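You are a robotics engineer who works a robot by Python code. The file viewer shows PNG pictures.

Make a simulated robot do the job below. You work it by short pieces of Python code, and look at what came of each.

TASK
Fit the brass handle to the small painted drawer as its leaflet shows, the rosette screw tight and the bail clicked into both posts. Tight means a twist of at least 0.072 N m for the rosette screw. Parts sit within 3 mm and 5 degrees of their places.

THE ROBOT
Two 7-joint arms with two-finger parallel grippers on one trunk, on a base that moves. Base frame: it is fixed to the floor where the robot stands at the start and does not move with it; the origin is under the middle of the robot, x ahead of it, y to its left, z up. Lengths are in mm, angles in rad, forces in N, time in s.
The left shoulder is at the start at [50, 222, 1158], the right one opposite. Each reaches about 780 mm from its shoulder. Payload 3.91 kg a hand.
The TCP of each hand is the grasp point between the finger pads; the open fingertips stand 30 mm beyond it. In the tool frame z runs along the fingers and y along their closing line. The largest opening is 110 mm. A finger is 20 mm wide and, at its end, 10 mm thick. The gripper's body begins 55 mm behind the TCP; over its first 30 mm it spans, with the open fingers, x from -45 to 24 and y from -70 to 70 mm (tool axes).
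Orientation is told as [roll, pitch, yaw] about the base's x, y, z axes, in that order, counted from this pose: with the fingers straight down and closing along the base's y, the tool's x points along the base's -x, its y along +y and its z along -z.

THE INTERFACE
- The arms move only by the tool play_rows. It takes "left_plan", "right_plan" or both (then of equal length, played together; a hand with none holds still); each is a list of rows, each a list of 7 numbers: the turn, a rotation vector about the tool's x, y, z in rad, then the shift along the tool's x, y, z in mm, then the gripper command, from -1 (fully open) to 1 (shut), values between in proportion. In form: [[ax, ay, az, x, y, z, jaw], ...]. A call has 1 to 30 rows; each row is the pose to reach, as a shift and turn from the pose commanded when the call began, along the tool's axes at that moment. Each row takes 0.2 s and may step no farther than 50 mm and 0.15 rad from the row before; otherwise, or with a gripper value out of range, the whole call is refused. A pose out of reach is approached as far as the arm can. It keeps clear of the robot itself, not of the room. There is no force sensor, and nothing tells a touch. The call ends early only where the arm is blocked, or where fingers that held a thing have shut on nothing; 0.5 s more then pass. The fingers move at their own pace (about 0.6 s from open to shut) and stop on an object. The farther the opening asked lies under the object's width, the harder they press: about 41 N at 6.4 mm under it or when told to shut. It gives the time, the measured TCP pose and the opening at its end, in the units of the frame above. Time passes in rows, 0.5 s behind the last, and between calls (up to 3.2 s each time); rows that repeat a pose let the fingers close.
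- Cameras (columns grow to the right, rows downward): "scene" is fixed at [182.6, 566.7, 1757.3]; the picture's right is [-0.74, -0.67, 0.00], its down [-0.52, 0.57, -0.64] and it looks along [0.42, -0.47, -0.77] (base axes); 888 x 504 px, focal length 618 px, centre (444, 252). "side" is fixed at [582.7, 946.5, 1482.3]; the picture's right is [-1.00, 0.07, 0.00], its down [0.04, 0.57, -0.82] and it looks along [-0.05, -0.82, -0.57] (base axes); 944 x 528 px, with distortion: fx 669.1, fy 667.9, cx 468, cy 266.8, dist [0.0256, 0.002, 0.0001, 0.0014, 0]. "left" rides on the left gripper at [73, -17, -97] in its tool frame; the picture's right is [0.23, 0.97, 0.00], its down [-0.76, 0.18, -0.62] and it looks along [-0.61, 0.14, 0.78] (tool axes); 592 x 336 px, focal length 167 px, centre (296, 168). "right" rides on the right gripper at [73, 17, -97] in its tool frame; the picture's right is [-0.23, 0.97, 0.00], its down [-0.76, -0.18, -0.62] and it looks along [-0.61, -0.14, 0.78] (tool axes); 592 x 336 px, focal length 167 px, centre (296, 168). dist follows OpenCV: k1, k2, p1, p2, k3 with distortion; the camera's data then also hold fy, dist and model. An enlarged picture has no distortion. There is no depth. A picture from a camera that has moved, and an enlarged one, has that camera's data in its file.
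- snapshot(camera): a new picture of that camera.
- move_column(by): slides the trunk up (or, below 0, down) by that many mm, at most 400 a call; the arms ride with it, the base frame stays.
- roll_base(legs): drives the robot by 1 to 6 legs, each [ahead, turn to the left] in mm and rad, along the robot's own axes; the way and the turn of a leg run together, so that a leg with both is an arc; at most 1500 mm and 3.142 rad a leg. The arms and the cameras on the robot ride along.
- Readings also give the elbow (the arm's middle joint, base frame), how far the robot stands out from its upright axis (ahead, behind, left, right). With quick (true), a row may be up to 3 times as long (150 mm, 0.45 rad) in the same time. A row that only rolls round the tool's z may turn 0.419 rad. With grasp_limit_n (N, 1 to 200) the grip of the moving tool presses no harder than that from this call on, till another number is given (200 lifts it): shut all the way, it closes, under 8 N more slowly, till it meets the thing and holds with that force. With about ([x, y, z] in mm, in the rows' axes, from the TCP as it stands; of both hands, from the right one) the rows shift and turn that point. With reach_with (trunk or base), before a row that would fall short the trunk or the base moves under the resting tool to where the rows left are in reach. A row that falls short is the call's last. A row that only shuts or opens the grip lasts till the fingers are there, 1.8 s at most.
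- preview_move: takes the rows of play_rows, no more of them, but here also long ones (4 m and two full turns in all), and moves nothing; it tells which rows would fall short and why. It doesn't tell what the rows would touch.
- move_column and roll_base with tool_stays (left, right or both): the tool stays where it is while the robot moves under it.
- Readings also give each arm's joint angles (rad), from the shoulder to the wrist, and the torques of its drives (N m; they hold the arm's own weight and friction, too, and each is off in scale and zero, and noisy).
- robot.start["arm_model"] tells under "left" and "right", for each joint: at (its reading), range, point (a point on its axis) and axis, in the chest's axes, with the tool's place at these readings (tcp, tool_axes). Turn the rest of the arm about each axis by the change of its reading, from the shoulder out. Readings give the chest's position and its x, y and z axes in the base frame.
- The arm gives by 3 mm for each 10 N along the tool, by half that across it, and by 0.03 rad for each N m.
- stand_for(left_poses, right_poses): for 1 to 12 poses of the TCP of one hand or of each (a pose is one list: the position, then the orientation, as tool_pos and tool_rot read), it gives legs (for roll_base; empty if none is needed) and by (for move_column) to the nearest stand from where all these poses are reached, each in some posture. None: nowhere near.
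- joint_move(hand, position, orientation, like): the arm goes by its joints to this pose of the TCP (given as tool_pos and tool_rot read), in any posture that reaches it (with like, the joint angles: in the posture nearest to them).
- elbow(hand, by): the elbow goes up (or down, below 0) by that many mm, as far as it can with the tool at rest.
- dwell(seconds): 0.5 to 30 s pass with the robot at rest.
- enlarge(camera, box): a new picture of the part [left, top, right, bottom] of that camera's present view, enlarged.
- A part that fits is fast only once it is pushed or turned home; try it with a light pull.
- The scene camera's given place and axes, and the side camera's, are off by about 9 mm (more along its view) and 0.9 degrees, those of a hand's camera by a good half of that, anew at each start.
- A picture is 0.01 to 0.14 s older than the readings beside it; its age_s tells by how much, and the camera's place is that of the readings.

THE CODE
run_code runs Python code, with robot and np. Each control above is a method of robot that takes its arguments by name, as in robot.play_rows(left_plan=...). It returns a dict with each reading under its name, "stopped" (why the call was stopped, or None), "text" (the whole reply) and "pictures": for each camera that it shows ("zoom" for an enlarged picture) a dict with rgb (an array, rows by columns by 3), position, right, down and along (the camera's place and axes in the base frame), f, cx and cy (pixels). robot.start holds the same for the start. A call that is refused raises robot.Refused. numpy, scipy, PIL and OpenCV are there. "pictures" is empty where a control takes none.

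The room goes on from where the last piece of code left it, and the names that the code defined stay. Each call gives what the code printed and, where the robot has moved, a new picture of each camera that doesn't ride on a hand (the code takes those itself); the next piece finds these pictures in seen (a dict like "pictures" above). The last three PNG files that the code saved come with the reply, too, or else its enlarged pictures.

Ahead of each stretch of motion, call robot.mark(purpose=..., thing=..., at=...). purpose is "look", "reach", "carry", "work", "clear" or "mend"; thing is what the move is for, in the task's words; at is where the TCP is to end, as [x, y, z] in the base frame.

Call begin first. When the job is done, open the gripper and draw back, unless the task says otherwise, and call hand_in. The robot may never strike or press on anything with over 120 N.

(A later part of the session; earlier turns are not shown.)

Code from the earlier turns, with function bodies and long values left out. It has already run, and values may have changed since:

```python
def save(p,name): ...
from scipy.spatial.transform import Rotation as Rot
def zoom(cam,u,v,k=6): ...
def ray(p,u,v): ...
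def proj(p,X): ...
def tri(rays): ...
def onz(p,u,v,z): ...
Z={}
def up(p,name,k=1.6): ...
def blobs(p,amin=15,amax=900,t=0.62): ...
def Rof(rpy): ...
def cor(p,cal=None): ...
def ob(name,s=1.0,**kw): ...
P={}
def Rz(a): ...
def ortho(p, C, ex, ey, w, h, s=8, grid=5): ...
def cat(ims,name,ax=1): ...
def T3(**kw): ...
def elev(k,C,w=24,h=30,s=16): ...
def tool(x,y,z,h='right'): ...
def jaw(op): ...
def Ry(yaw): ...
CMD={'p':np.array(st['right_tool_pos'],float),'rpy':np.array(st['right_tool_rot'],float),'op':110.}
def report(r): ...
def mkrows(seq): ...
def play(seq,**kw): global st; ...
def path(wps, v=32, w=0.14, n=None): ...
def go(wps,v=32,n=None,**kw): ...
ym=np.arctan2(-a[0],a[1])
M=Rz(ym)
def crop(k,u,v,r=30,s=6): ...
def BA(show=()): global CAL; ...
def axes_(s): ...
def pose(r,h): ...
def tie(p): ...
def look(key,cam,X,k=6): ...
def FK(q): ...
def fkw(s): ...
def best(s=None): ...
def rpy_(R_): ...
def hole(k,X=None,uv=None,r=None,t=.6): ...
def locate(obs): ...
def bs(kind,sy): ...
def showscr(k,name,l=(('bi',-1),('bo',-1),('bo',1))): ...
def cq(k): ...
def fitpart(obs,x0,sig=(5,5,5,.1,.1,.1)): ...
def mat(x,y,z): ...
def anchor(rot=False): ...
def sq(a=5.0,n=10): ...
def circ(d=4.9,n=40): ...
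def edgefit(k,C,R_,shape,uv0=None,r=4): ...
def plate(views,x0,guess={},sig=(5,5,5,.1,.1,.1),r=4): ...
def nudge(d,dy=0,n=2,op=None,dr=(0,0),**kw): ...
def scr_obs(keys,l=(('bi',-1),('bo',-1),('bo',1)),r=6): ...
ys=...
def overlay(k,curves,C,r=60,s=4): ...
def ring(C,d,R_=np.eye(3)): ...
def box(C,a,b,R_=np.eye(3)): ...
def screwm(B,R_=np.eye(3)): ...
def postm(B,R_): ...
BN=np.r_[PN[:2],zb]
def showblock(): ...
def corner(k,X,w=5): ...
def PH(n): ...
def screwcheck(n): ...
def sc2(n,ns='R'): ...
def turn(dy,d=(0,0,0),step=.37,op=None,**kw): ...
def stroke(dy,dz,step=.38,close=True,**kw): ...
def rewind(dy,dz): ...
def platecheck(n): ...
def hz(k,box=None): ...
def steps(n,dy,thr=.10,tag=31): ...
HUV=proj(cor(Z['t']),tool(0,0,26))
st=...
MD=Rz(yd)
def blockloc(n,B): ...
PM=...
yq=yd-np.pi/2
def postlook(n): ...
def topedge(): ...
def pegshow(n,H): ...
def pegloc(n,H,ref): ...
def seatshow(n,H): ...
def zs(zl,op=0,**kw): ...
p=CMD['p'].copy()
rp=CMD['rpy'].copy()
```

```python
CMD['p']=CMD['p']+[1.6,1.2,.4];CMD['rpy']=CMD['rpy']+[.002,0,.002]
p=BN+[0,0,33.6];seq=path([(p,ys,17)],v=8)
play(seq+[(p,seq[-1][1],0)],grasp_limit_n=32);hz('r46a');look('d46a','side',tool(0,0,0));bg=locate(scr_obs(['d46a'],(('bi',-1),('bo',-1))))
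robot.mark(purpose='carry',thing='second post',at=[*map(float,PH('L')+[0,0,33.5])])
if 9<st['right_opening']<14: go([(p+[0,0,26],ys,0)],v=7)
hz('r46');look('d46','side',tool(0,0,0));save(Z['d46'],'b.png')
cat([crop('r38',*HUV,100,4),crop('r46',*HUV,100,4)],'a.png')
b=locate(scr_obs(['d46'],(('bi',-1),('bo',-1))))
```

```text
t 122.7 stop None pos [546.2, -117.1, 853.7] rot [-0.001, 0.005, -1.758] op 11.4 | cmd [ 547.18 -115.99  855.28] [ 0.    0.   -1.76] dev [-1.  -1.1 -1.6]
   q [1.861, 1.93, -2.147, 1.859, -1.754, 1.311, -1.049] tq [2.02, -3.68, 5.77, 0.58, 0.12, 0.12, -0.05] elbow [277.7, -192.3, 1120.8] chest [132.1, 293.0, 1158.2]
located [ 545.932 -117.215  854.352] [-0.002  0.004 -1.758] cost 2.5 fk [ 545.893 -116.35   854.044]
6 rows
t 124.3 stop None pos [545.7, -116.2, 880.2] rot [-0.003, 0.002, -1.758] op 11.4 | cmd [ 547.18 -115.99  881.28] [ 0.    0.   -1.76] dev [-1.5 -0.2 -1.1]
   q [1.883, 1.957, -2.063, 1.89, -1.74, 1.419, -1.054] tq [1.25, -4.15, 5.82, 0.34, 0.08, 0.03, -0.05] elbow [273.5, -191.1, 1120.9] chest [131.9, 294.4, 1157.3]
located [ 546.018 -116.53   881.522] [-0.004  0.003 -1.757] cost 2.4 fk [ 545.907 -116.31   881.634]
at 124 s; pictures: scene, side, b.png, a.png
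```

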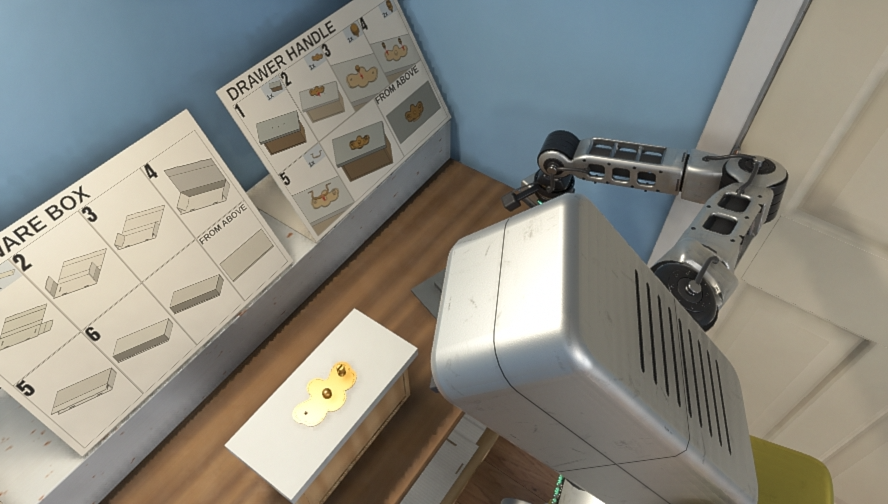

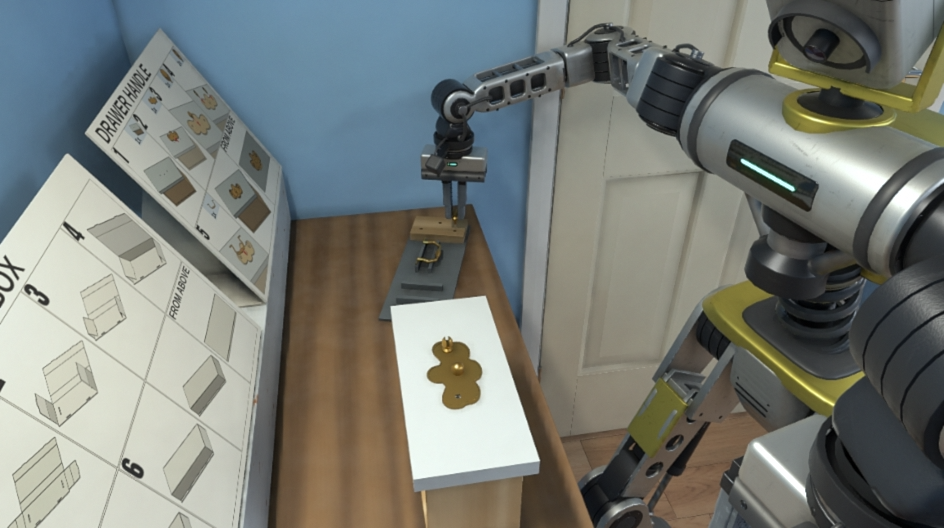

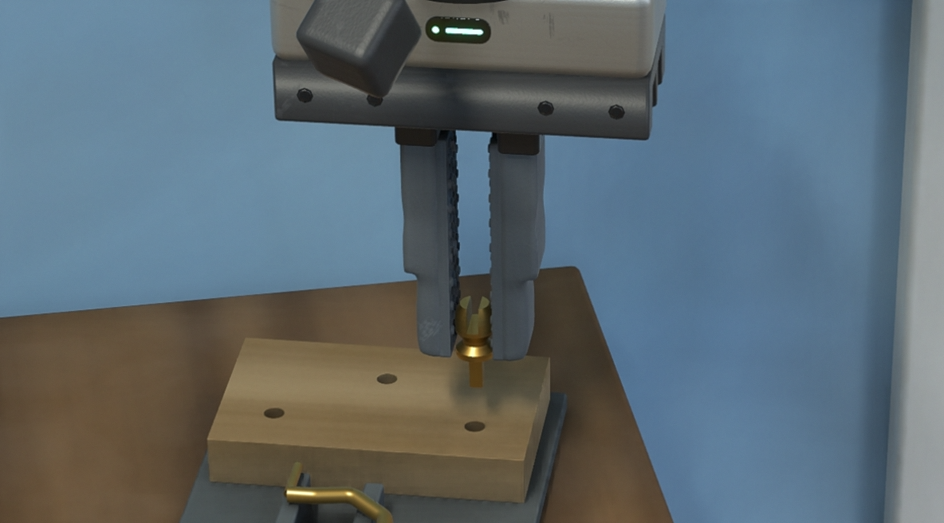

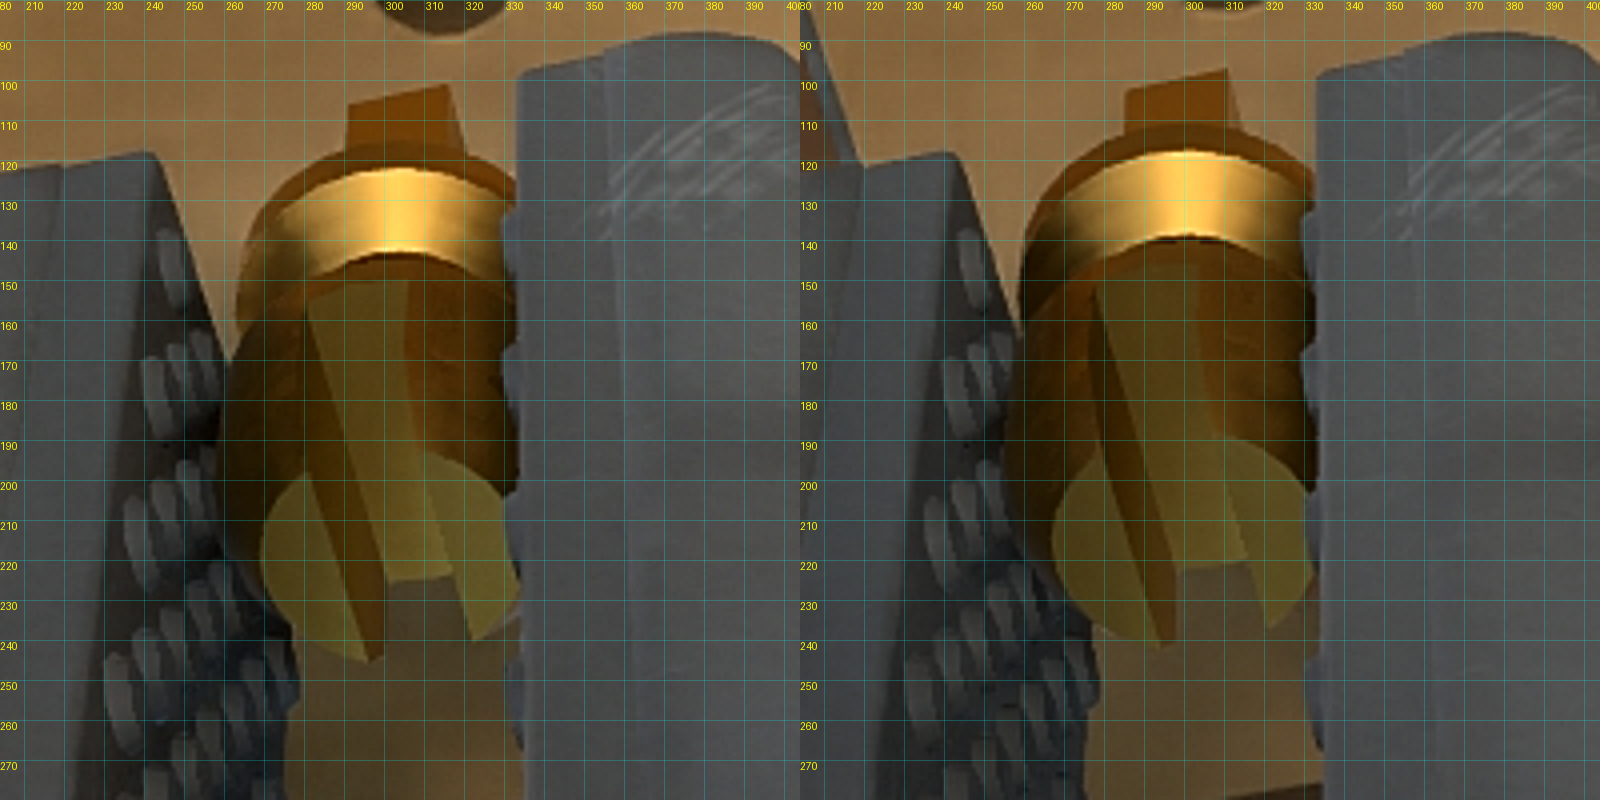

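```python
huv=[(285.3,102.5),(310.7,97.2),(279.5,193.7),(306.8,188),(294.5,242),(320.8,237)]
x=fitpart([('r46',a,u) for a,u in zip(PM,huv)],[*(b[0]+b[1]@[0,0,33.0]),0,0,ym],sig=(2,2,.3,.05,.05,.1))
Rp=Rot.from_euler('xyz',x[3:]).as_matrix();tipt=b[1].T@(x[:3]+Rp@[0,0,-12]-b[0]);print('tip',tipt,'base',b[1].T@(x[:3]-b[0]))
CMD['p']=CMD['p']+[-1.2,-.5,0];CMD['rpy']=CMD['rpy']+[-.002,.002,0]
tg=PH('L')+[0,0,3]-Ry(yq)@tipt
go([([550,-55,955],ys+.03,0),([560,170,1030],ys+.17,0),(tg+[0,-45,30],yq,0),(tg+[0,-3,8],yq,0),(tg,yq,0)],v=30)
def pegloc2(n,H):
    o=postlook(n);locate(o);k='r%d'%n
    o.append((k,PH(H),edgefit(k,PH(H),MD,topedge(),None,5)));b=locate(o);off=b[0]+b[1]@tipt-PH(H);print('tip off',off);return off
off=pegloc2(47,'L');cat([pegshow(47,'L')],'a.png');showscr('s47','b.png');up(Z['r47'],'c.png')
```

```text
part [ 545.807 -115.252  848.545   -0.009    0.023   -0.188] cost 3.1
tip [ 0.998 -0.56  44.979] base [ 1.132 -0.324 32.982]
21 rows
t 129.0 stop None pos [567.7, 431.4, 994.7] rot [-0.001, 0.002, -1.459] op 11.4 | cmd [567.92 430.88 998.62] [ 0.     0.    -1.456] dev [-0.2  0.5 -3.9]
   q [1.798, 0.272, -1.787, 1.517, -1.34, 1.431, -0.122] tq [13.22, 0.73, 5.92, -1.29, -0.03, -0.06, -0.01] elbow [545.0, 145.2, 1221.3] chest [132.5, 294.7, 1159.4]
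located [567.188 431.774 995.591] [-0.001  0.001 -1.46 ] cost 0.3 fk [566.419 432.284 993.809]
located [567.308 431.216 995.296] [ 0.001 -0.001 -1.46 ] cost 6.2 fk [566.419 432.284 993.809]
tip off [-0.579  0.302 -0.321]
[array([415.675, 308.124]), array([490.143, 363.565]), array([171.24 , 125.922])]
at 129 s; pictures: scene, side, a.png, b.png, c.png
```

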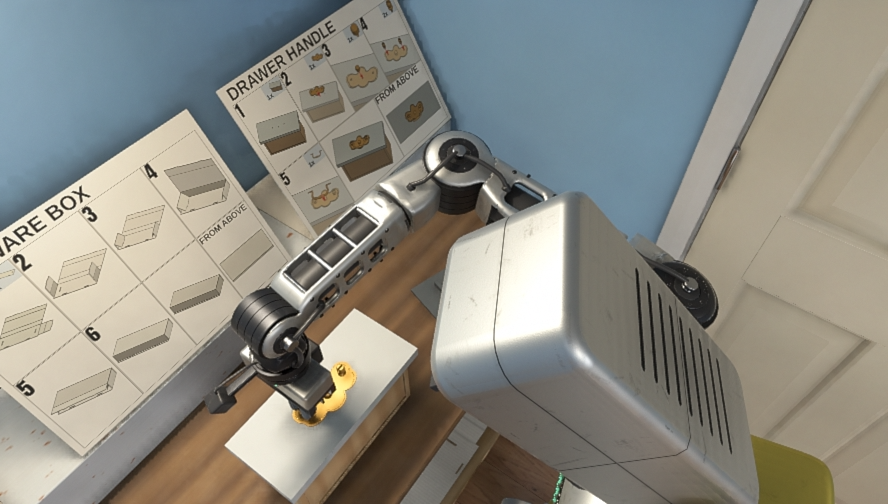

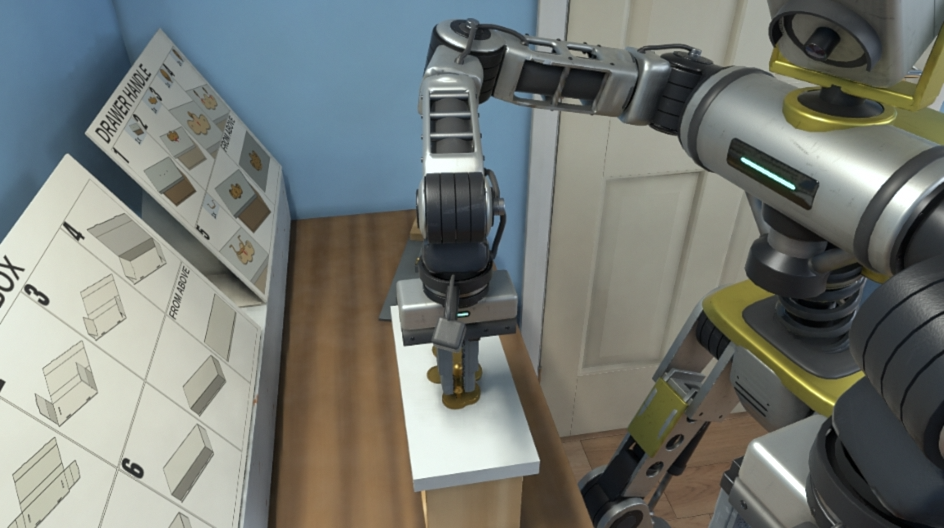

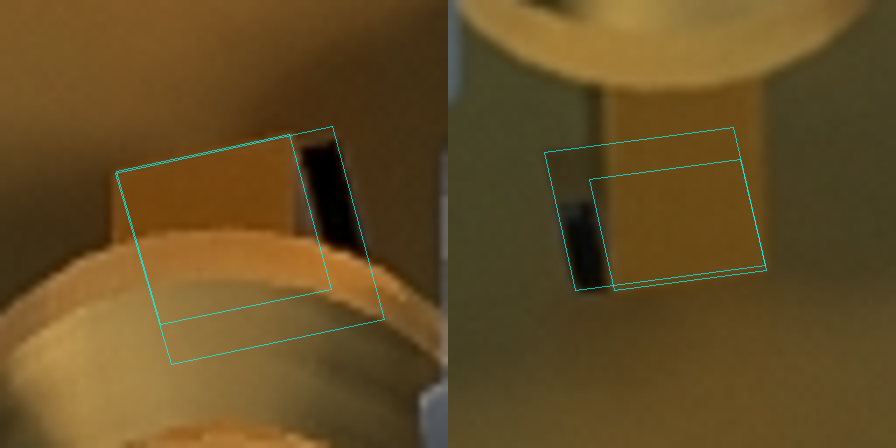

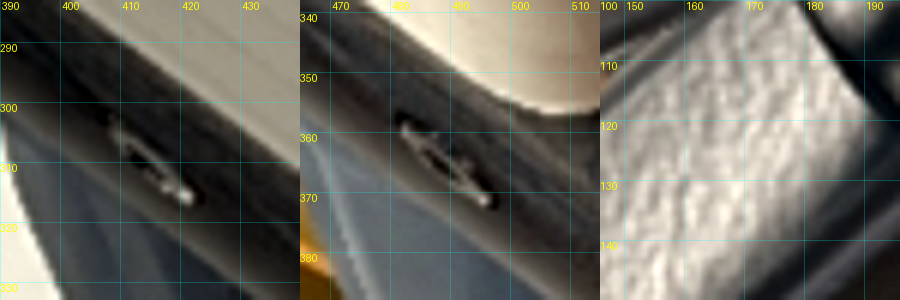

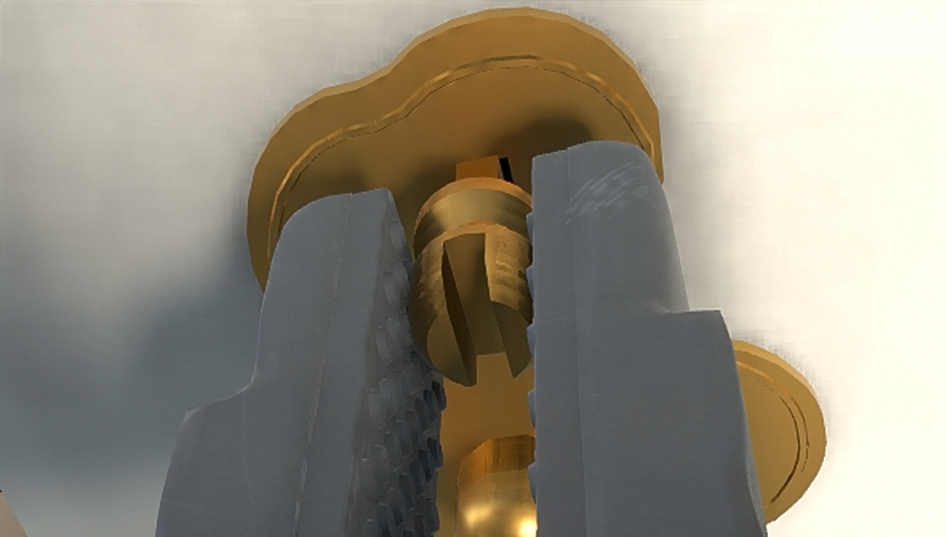

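```python
o=postlook(48);b=locate(o);print(b[0]+b[1]@tipt-PH('L'));cat([pegshow(48,'L')],'a.png')
```

```text
located [567.199 431.746 995.594] [-0.001  0.001 -1.46 ] cost 0.4 fk [566.419 432.284 993.809]
[-0.754  0.906 -0.02 ]
at 129 s; pictures: a.png
```

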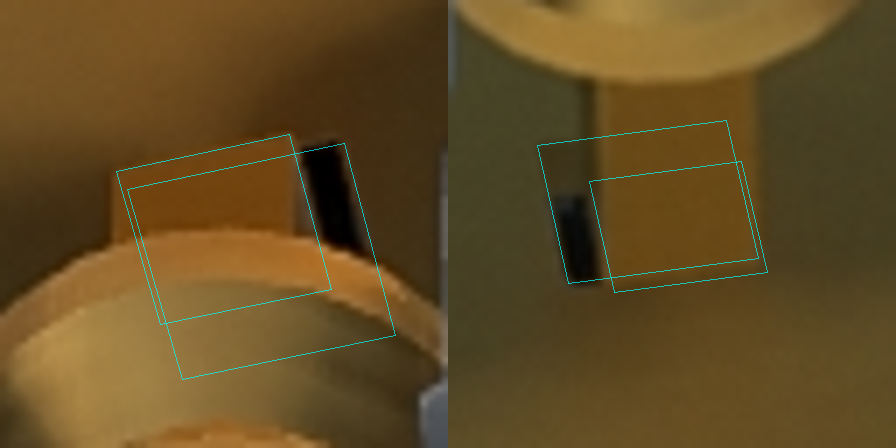

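```python
p=CMD['p']+[.55,-.65,0];rp=CMD['rpy'].copy()
play([(p,rp,0),(p+[0,0,-1.2],rp,0),(p+[0,0,-2.6],rp,0),(p+[0,0,-4.2],rp,0)])
off=pegloc(49,'L',None);cat([pegshow(49,'L')],'a.png',0);cat([crop('r49',*HUV,100,3)],'b.png')
```

```text
t 130.1 stop None pos [568.2, 430.4, 992.8] rot [0.001, 0.004, -1.46] op 11.4 | cmd [568.47 430.23 994.42] [ 0.     0.    -1.456] dev [-0.3  0.2 -1.6]
   q [1.792, 0.274, -1.791, 1.517, -1.346, 1.428, -0.124] tq [12.25, 0.02, 5.61, -1.47, -0.1, -0.1, -0.03] elbow [546.9, 144.7, 1218.4] chest [132.3, 294.6, 1159.4]
located [568.033 430.6   992.749] [ 0.     0.002 -1.46 ] cost 1.1 fk [567.566 431.047 990.278]
located [568.033 430.6   992.749] [ 0.     0.002 -1.46 ] cost 1.1 fk [567.566 431.047 990.278]
tip off [ 0.118 -0.208 -2.865]
at 130 s; pictures: scene, side, a.png, b.png
```

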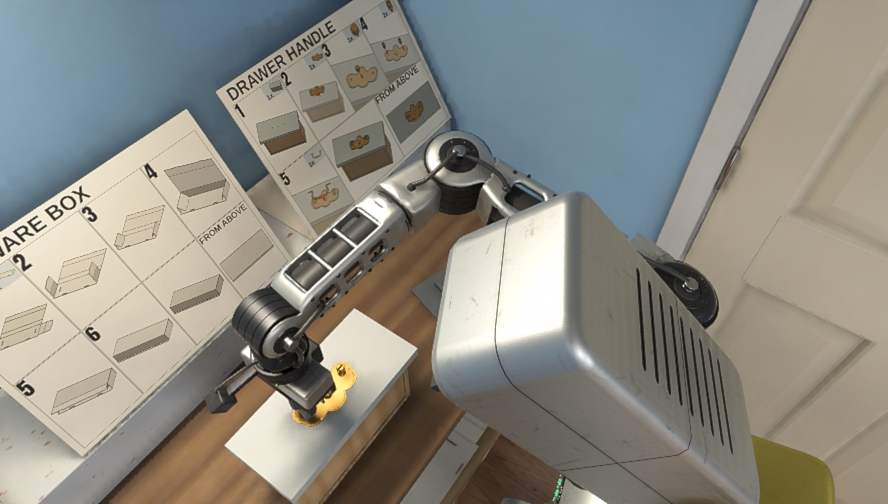

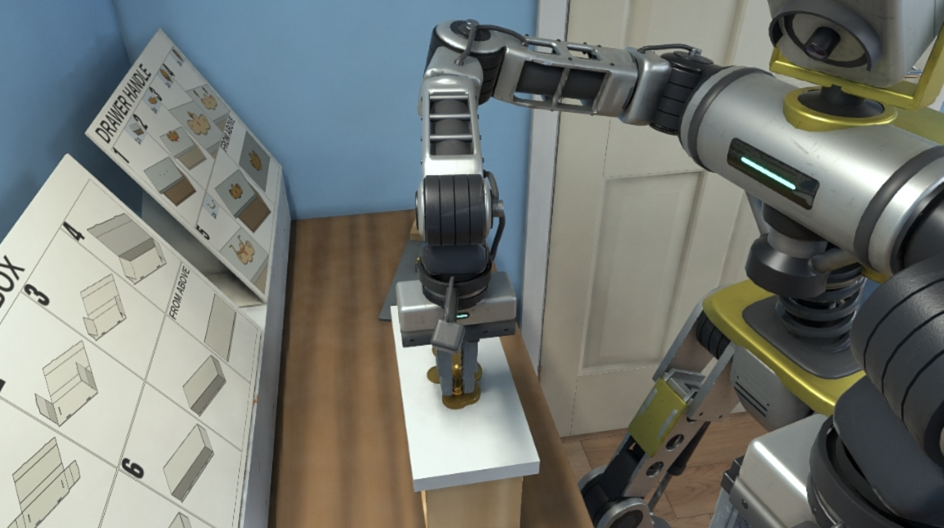

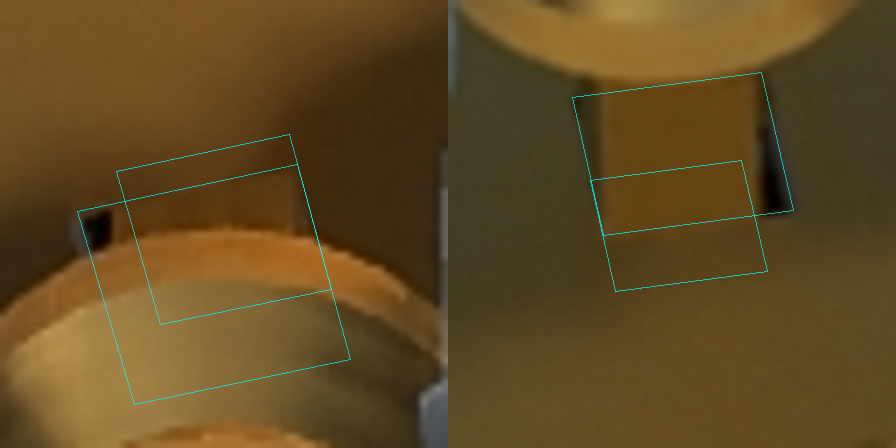

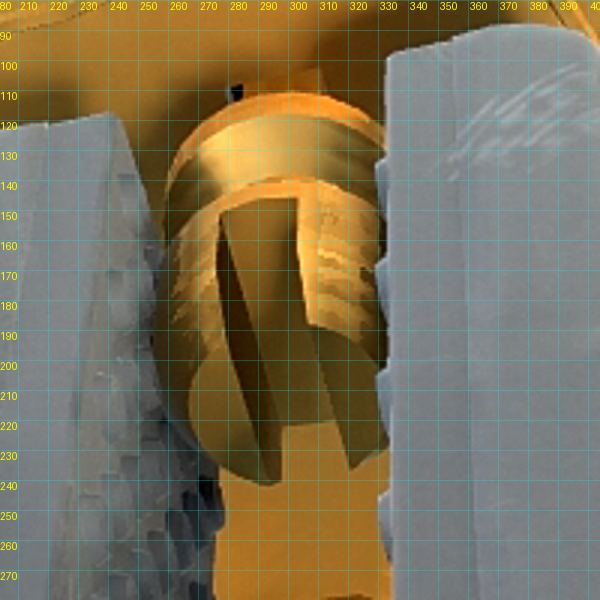

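```python
robot.mark(purpose='work',thing='second post',at=[*map(float,PH('L')+[0,0,33])])
zs([992,989.5,987,984.5,982,979.5,977.2],grasp_limit_n=200)
off=pegloc(50,'L',None);seatshow(50,'L')
```

```text
t 131.7 stop None pos [567.2, 430.4, 983.3] rot [0.002, 0.006, -1.461] op 11.4 | cmd [568.47 430.23 977.2 ] [ 0.     0.    -1.456] dev [-1.3  0.2  6.1]
   q [1.775, 0.276, -1.799, 1.52, -1.361, 1.408, -0.122] tq [6.72, -0.01, 1.52, -1.59, -0.79, -0.6, -0.03] elbow [544.1, 145.5, 1213.5] chest [130.4, 294.3, 1158.4]
located [567.362 430.727 983.752] [ 0.001  0.006 -1.46 ] cost 1.8 fk [568.002 431.323 980.889]
located [567.362 430.727 983.752] [ 0.001  0.006 -1.46 ] cost 1.8 fk [568.002 431.323 980.889]
tip off [ -0.533   0.126 -11.858]
at 132 s; pictures: scene, side, a.png
```

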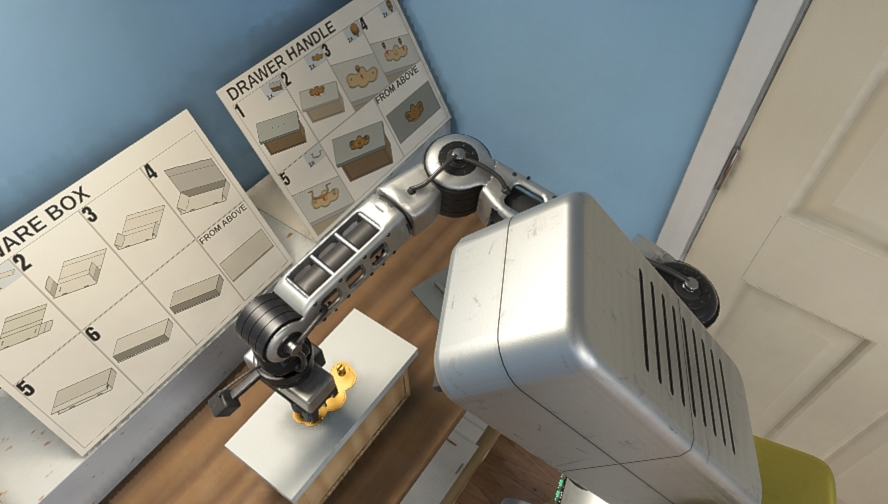

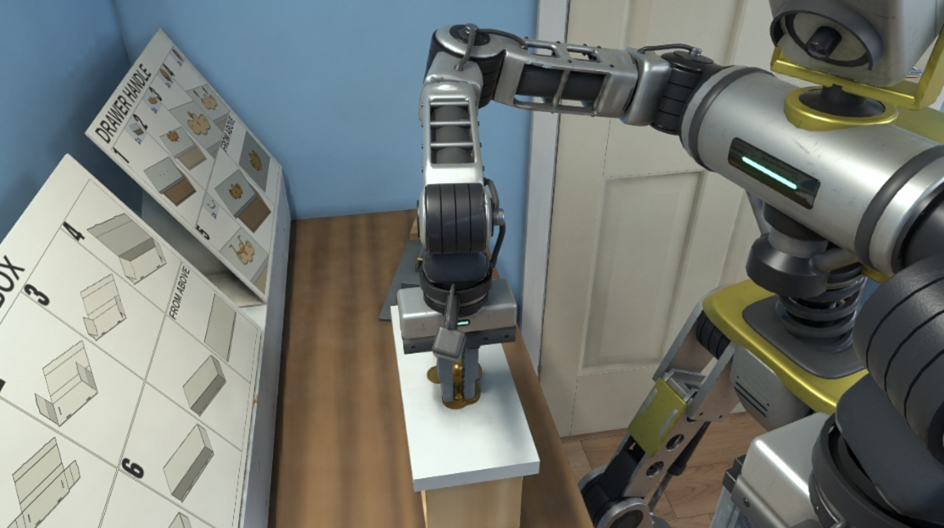

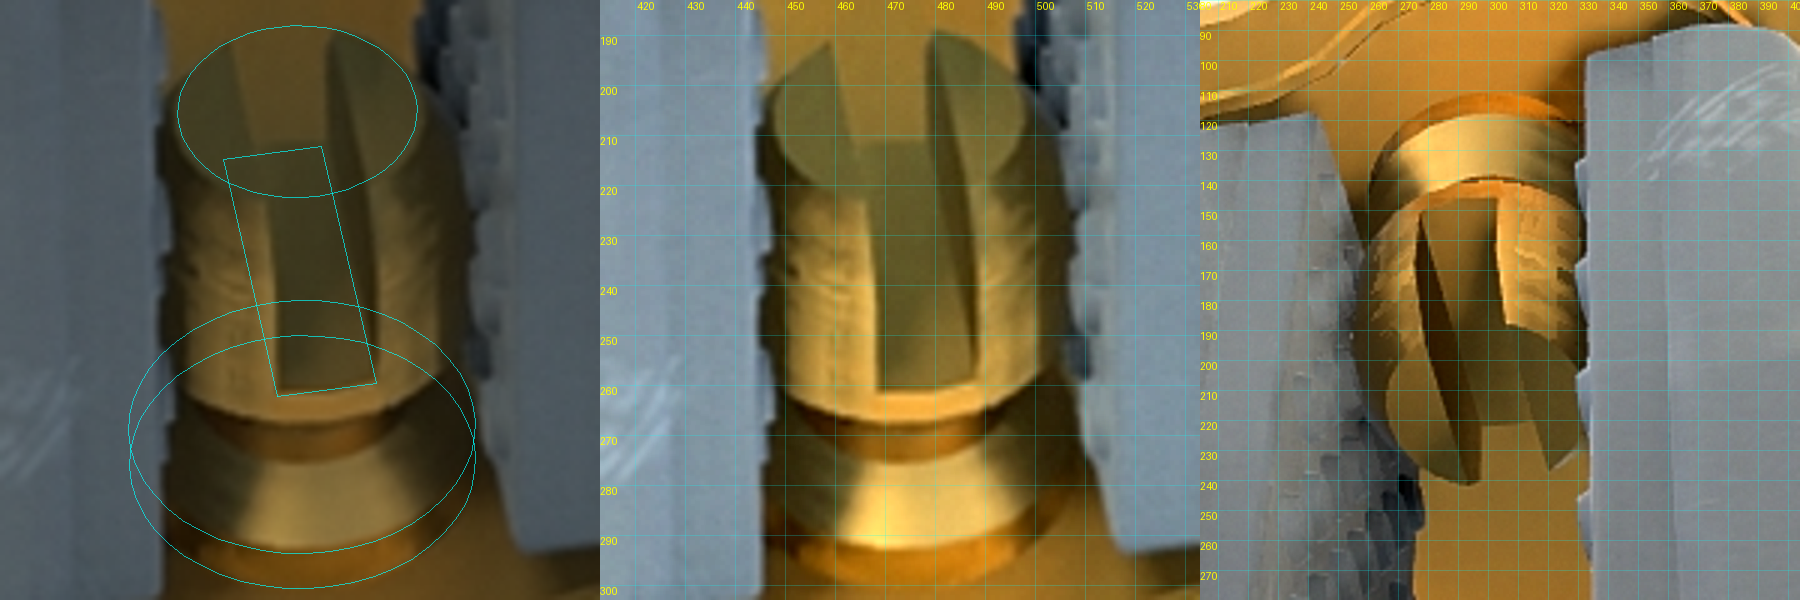

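```python
zs([980,983,986.0])
off=pegloc(51,'L',None);seatshow(51,'L')
# bail measurements from pictures already taken
look('d51m','side',[598,-50,821])
Cb=(T3(s_block=(223,332),d_block=(360,386),l_block=(459,257))[0]+T3(s_block=(353,252),d_block=(394,287),l_block=(354,223))[0])/2;print(Cb)
cat([ortho(Z[k],Cb,M[:,0],M[:,1],80,100,6) for k in('s_block','d51m','r36w')],'b.png')
```

```text
t 132.6 stop None pos [567.2, 430.6, 983.3] rot [-0.002, 0.0, -1.459] op 11.4 | cmd [568.47 430.23 986.  ] [ 0.     0.    -1.456] dev [-1.3  0.4 -2.7]
   q [1.778, 0.272, -1.798, 1.52, -1.36, 1.415, -0.119] tq [14.15, -0.33, 6.57, -1.74, 0.0, -0.35, 0.0] elbow [547.5, 147.9, 1215.2] chest [131.8, 294.5, 1159.2]
located [567.295 430.532 983.517] [-0.002 -0.    -1.461] cost 2.1 fk [566.99  431.498 982.241]
located [567.295 430.532 983.517] [-0.002 -0.    -1.461] cost 2.1 fk [566.99  431.498 982.241]
tip off [ -0.693  -0.37  -12.098]
[610.951 -51.927 822.311]
at 133 s; pictures: scene, side, a.png, b.png
```

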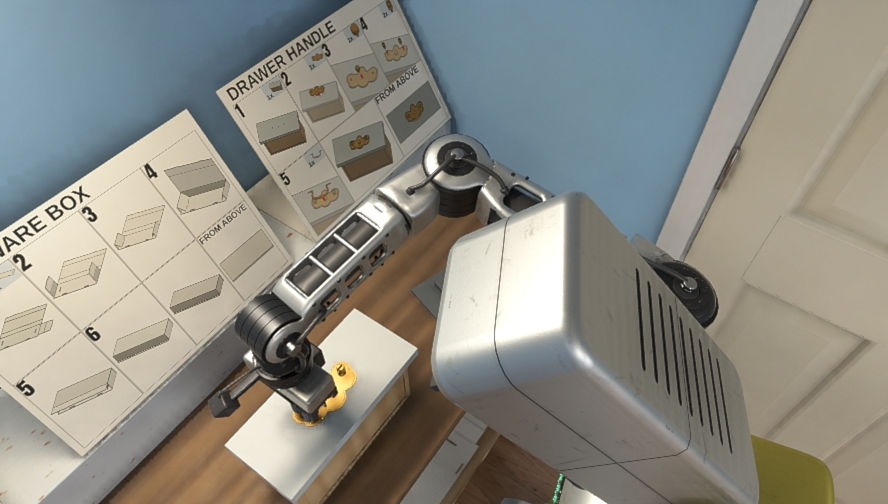

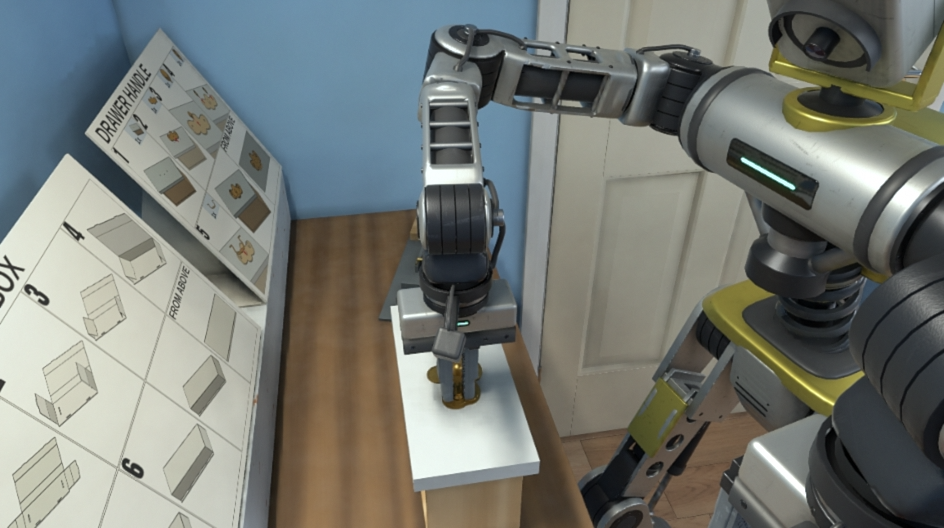

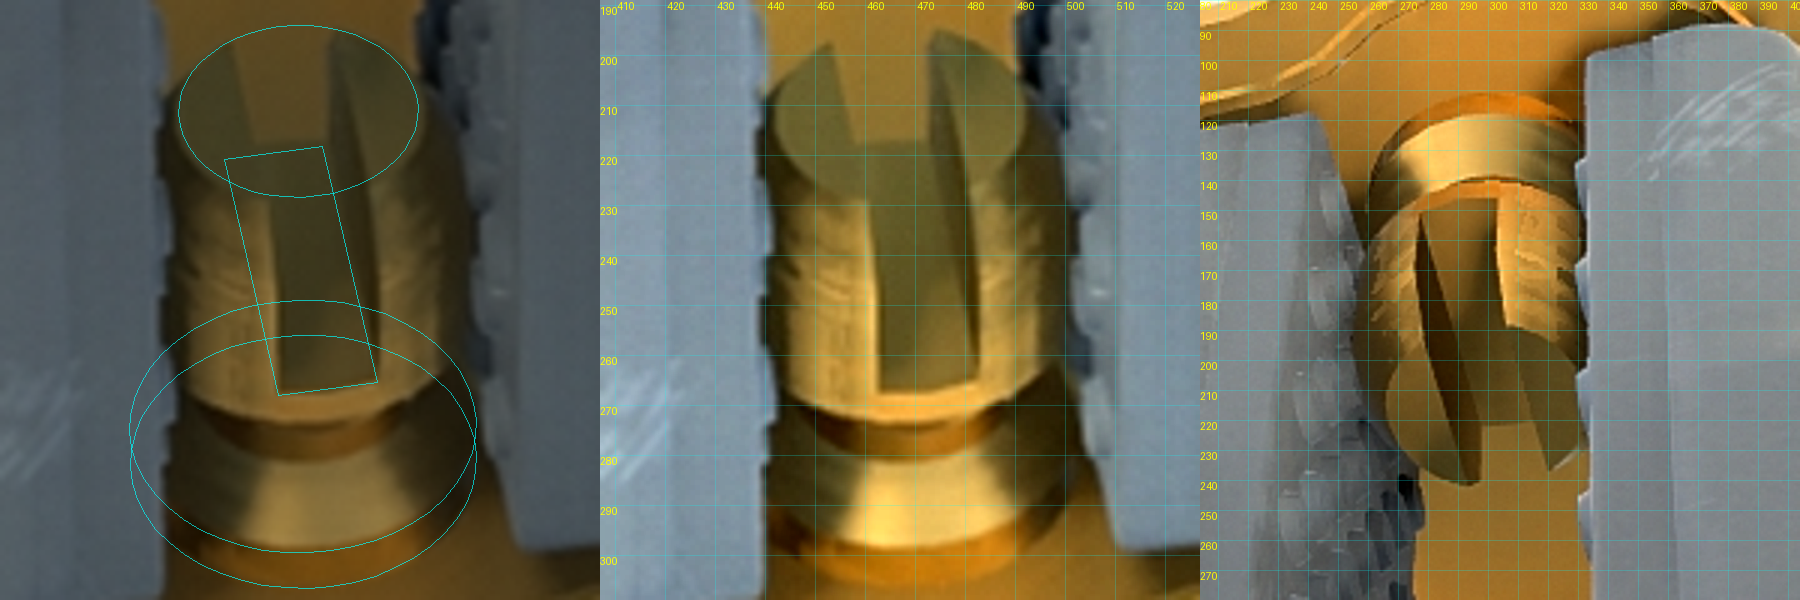

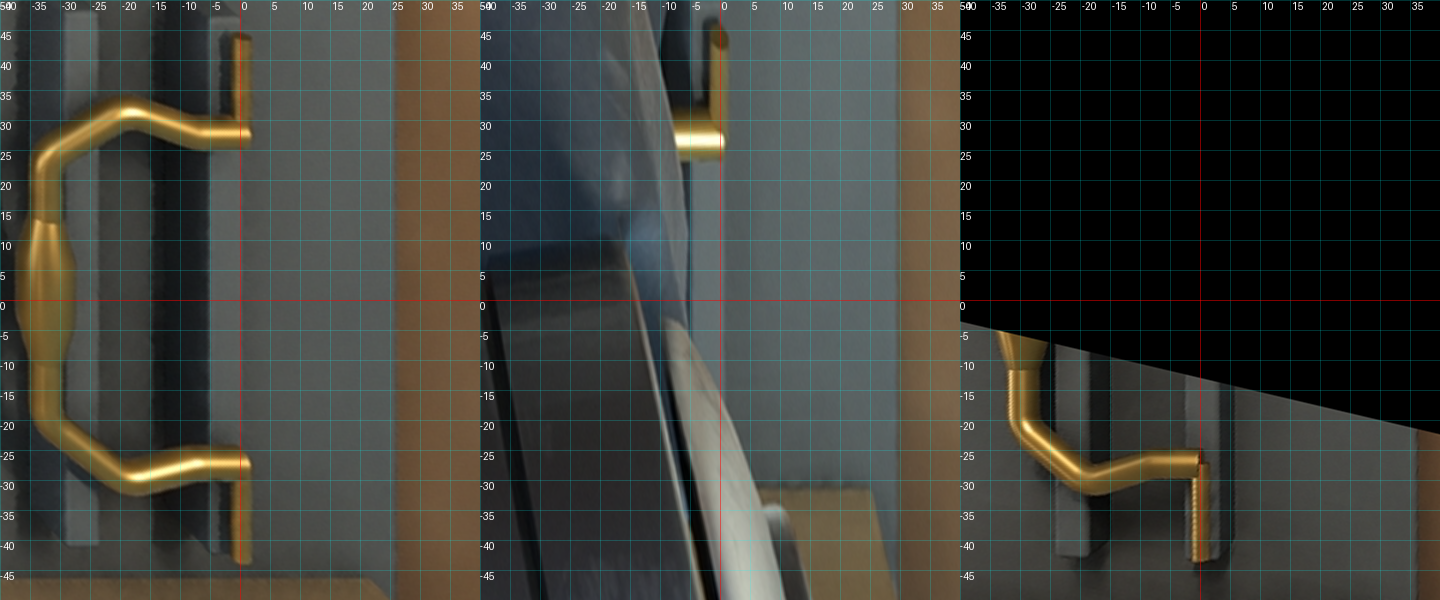

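```python
print('mid',T3(s_block=(352,356),d_block=(480,349),l_block=(396,192)))
cat([np.concatenate([crop('s_block',*c,r=45,s=5) for c in[(205,360),(240,415),(352,356),(410,265)]],1),np.concatenate([crop('d_block',*c,r=45,s=5) for c in[(360,420),(435,430),(480,349),(440,285)]],1)],'a.png',0)
cat([crop('r36w',*c,r=50,s=6) for c in[(150,60),(225,70)]],'b.png')
```

```text
mid (array([580.31 , -47.052, 819.815]), [0.78, 0.46, 1.2])
at 133 s; pictures: a.png, b.png
```

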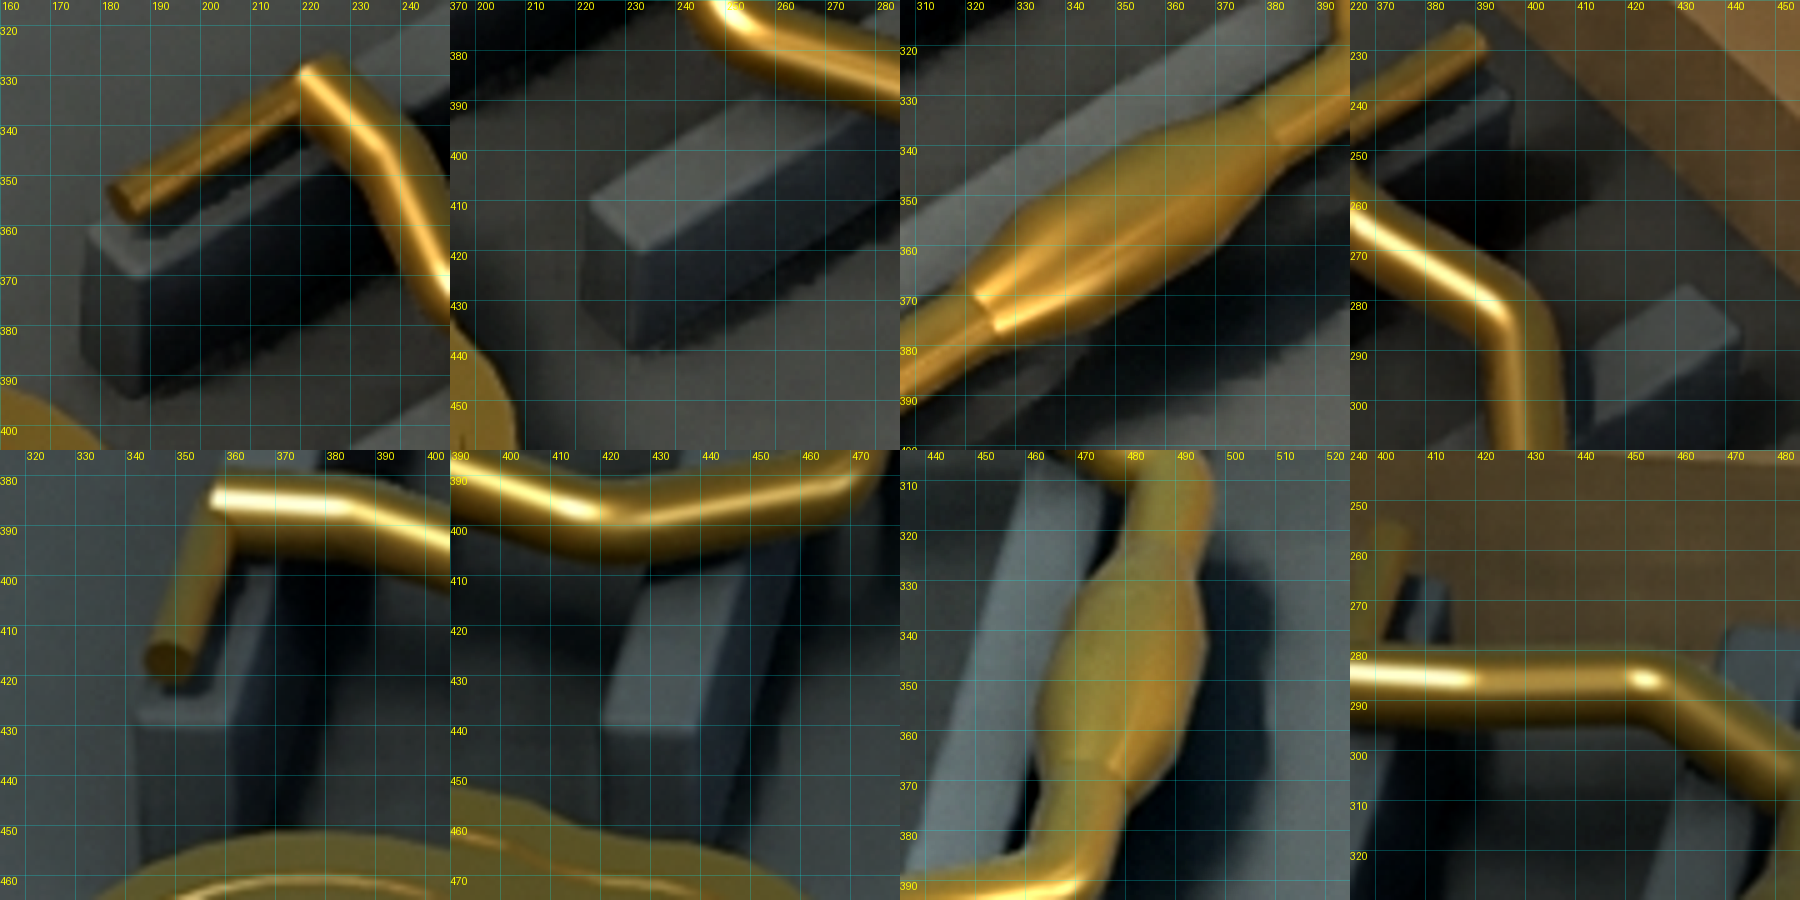

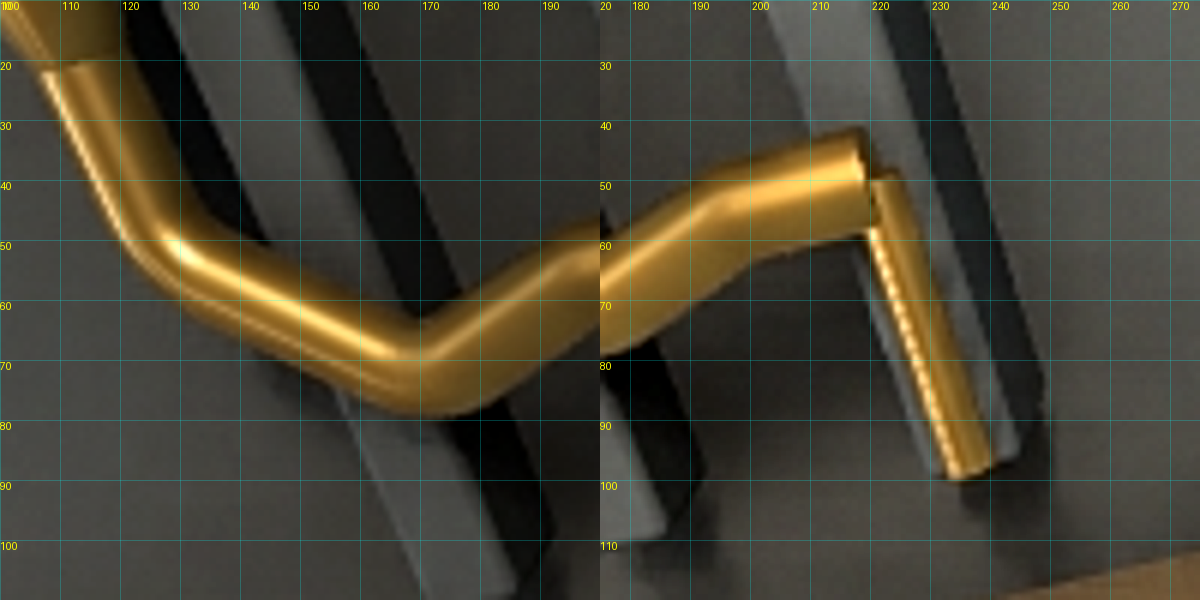

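```python
def T4(**kw):
    X,r=tri([ray(cq(k),*v) for k,v in kw.items()]);return X,(M.T@(X-[Cb[0],Cb[1],0])).round(2),r
for n,kw in {'pinL':dict(s_block=(184.7,355.5),d_block=(348.5,417.5)),'pinR':dict(s_block=(389.5,229),d_block=(402.5,258),r36w=(236.7,97.5)),
'rail1a':dict(s_block=(177.5,360.5),d_block=(341.5,430)),'rail1b':dict(s_block=(187.5,371),d_block=(361,431)),
'rail2a':dict(s_block=(222.5,410),d_block=(420,431)),'rail2b':dict(s_block=(233,420.5),d_block=(439.5,432)),
'rail2c':dict(s_block=(432,276.5),r36w=(186.3,109)),
'swL':dict(s_block=(323.5,373),d_block=(471.5,372.5)),'swR':dict(s_block=(381,337.5),d_block=(486.5,326.5),r36w=(113,19)),'sw':dict(s_block=(352,355),d_block=(479.3,349.5)),
'elbR':dict(s_block=(396,283),d_block=(455,286.5),r36w=(171,71)),'kneeR':dict(s_block=(352.5,252),r36w=(219.3,49))}.items():print(n,*T4(**kw)[1:])
```

```text
pinL [  0.35  43.68 822.26] [0.01, 0.01]
pinR [  0.19 -43.38 822.31] [0.31, 0.12, 0.28]
rail1a [  2.38  44.82 818.44] [0.01, 0.01]
rail1b [ -3.4   45.37 819.09] [0.16, 0.16]
rail2a [-21.97  46.7  820.78] [0.92, 0.92]
rail2b [-27.66  47.06 821.29] [0.76, 0.76]
rail2c [-20.59 -44.47 817.  ] [0.44, 0.44]
swL [-30.31  11.17 818.92] [0.08, 0.08]
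swR [-30.99 -12.15 819.95] [0.24, 0.11, 0.34]
sw [-30.7   -0.49 819.49] [0.12, 0.12]
elbR [-18.44 -30.   822.12] [0.27, 0.11, 0.33]
kneeR [ -0.07 -27.21 822.43] [0.32, 0.32]
at 133 s; pictures: none, as the robot has not moved
```

```python
for n,kw in {'rail2a':dict(s_block=(222.5,410),d_block=(420,441)),'rail2b':dict(s_block=(233,420.5),d_block=(439.5,442))}.items():print(n,*T4(**kw)[1:])
B0=np.r_[Cb[:2],0]+M@[.25,.1,822.3];SW=np.array([-30.95,0,-2.8]);S=B0+M@SW
th=.436;rb=np.array([th,0,ys]);ax=Rof(rb)[:,2];Gb=S-26.4*ax;print(S,Gb)
robot.mark(purpose='clear',thing='second post',at=[568,431,1010])
nudge([-.5,0,0],0,1,op=24);p=CMD['p'].copy();rp=CMD['rpy'].copy()
CMD['p']=CMD['p']+[0,0,-1]
robot.mark(purpose='reach',thing='bail',at=[*map(float,Gb)])
go([(p+[0,0,24],rp[2],24),(p+[0,-45,38],[.03,0,-1.48],24),([565,200,1010],[.25,0,-1.62],22),(Gb-55*ax+[0,22,0],rb,20),(Gb-16*ax,rb,19)],v=34)
look('r52','right',B0+M@[-15,5,0],2.2);look('d52','side',tool(0,0,-10));up(Z['r52'],'a.png',2);save(Z['d52'],'b.png')
b=locate(scr_obs(['d52'],(('bi',-1),('bo',-1))));print('S in tool',b[1].T@(S-b[0]))
look('d52p','side',P['hC']+[0,0,8]);look('s52p','scene',P['hC']+[0,0,8]);save(Z['s52p'],'c.png')
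```

```text
rail2a [-20.82  45.14 816.79] [0.01, 0.01]
rail2b [-26.52  45.5  817.31] [0.18, 0.18]
[580.82  -46.044 819.5  ] [569.871 -43.943 843.43 ]
t 133.3 stop None pos [568.2, 431.4, 983.5] rot [-0.002, 0.0, -1.459] op 24.7 | cmd [567.97 430.23 986.  ] [ 0.     0.    -1.456] dev [ 0.2  1.2 -2.5]
   q [1.778, 0.271, -1.796, 1.515, -1.358, 1.417, -0.12] tq [13.14, 0.32, 5.93, -1.44, -0.05, -0.07, 0.03] elbow [547.5, 147.9, 1215.2] chest [131.7, 294.8, 1159.4]
17 rows
t 137.1 stop None pos [564.8, -43.1, 856.8] rot [0.434, -0.001, -1.756] op 18.5 | cmd [563.23 -42.67 857.93] [ 0.436  0.    -1.76 ] dev [ 1.6 -0.4 -1.1]
   q [1.726, 1.936, -2.203, 2.229, -2.34, 0.993, -0.471] tq [1.35, -1.53, 5.06, 1.51, -0.4, -0.18, 0.01] elbow [269.5, -193.4, 1133.3] chest [132.1, 295.3, 1158.3]
located [563.966 -43.253 856.698] [ 0.435 -0.002 -1.756] cost 0.7 fk [563.699 -42.266 856.061]
S in tool [ 0.431 -0.19  40.931]
at 137 s; pictures: scene, side, a.png, b.png, c.png
```

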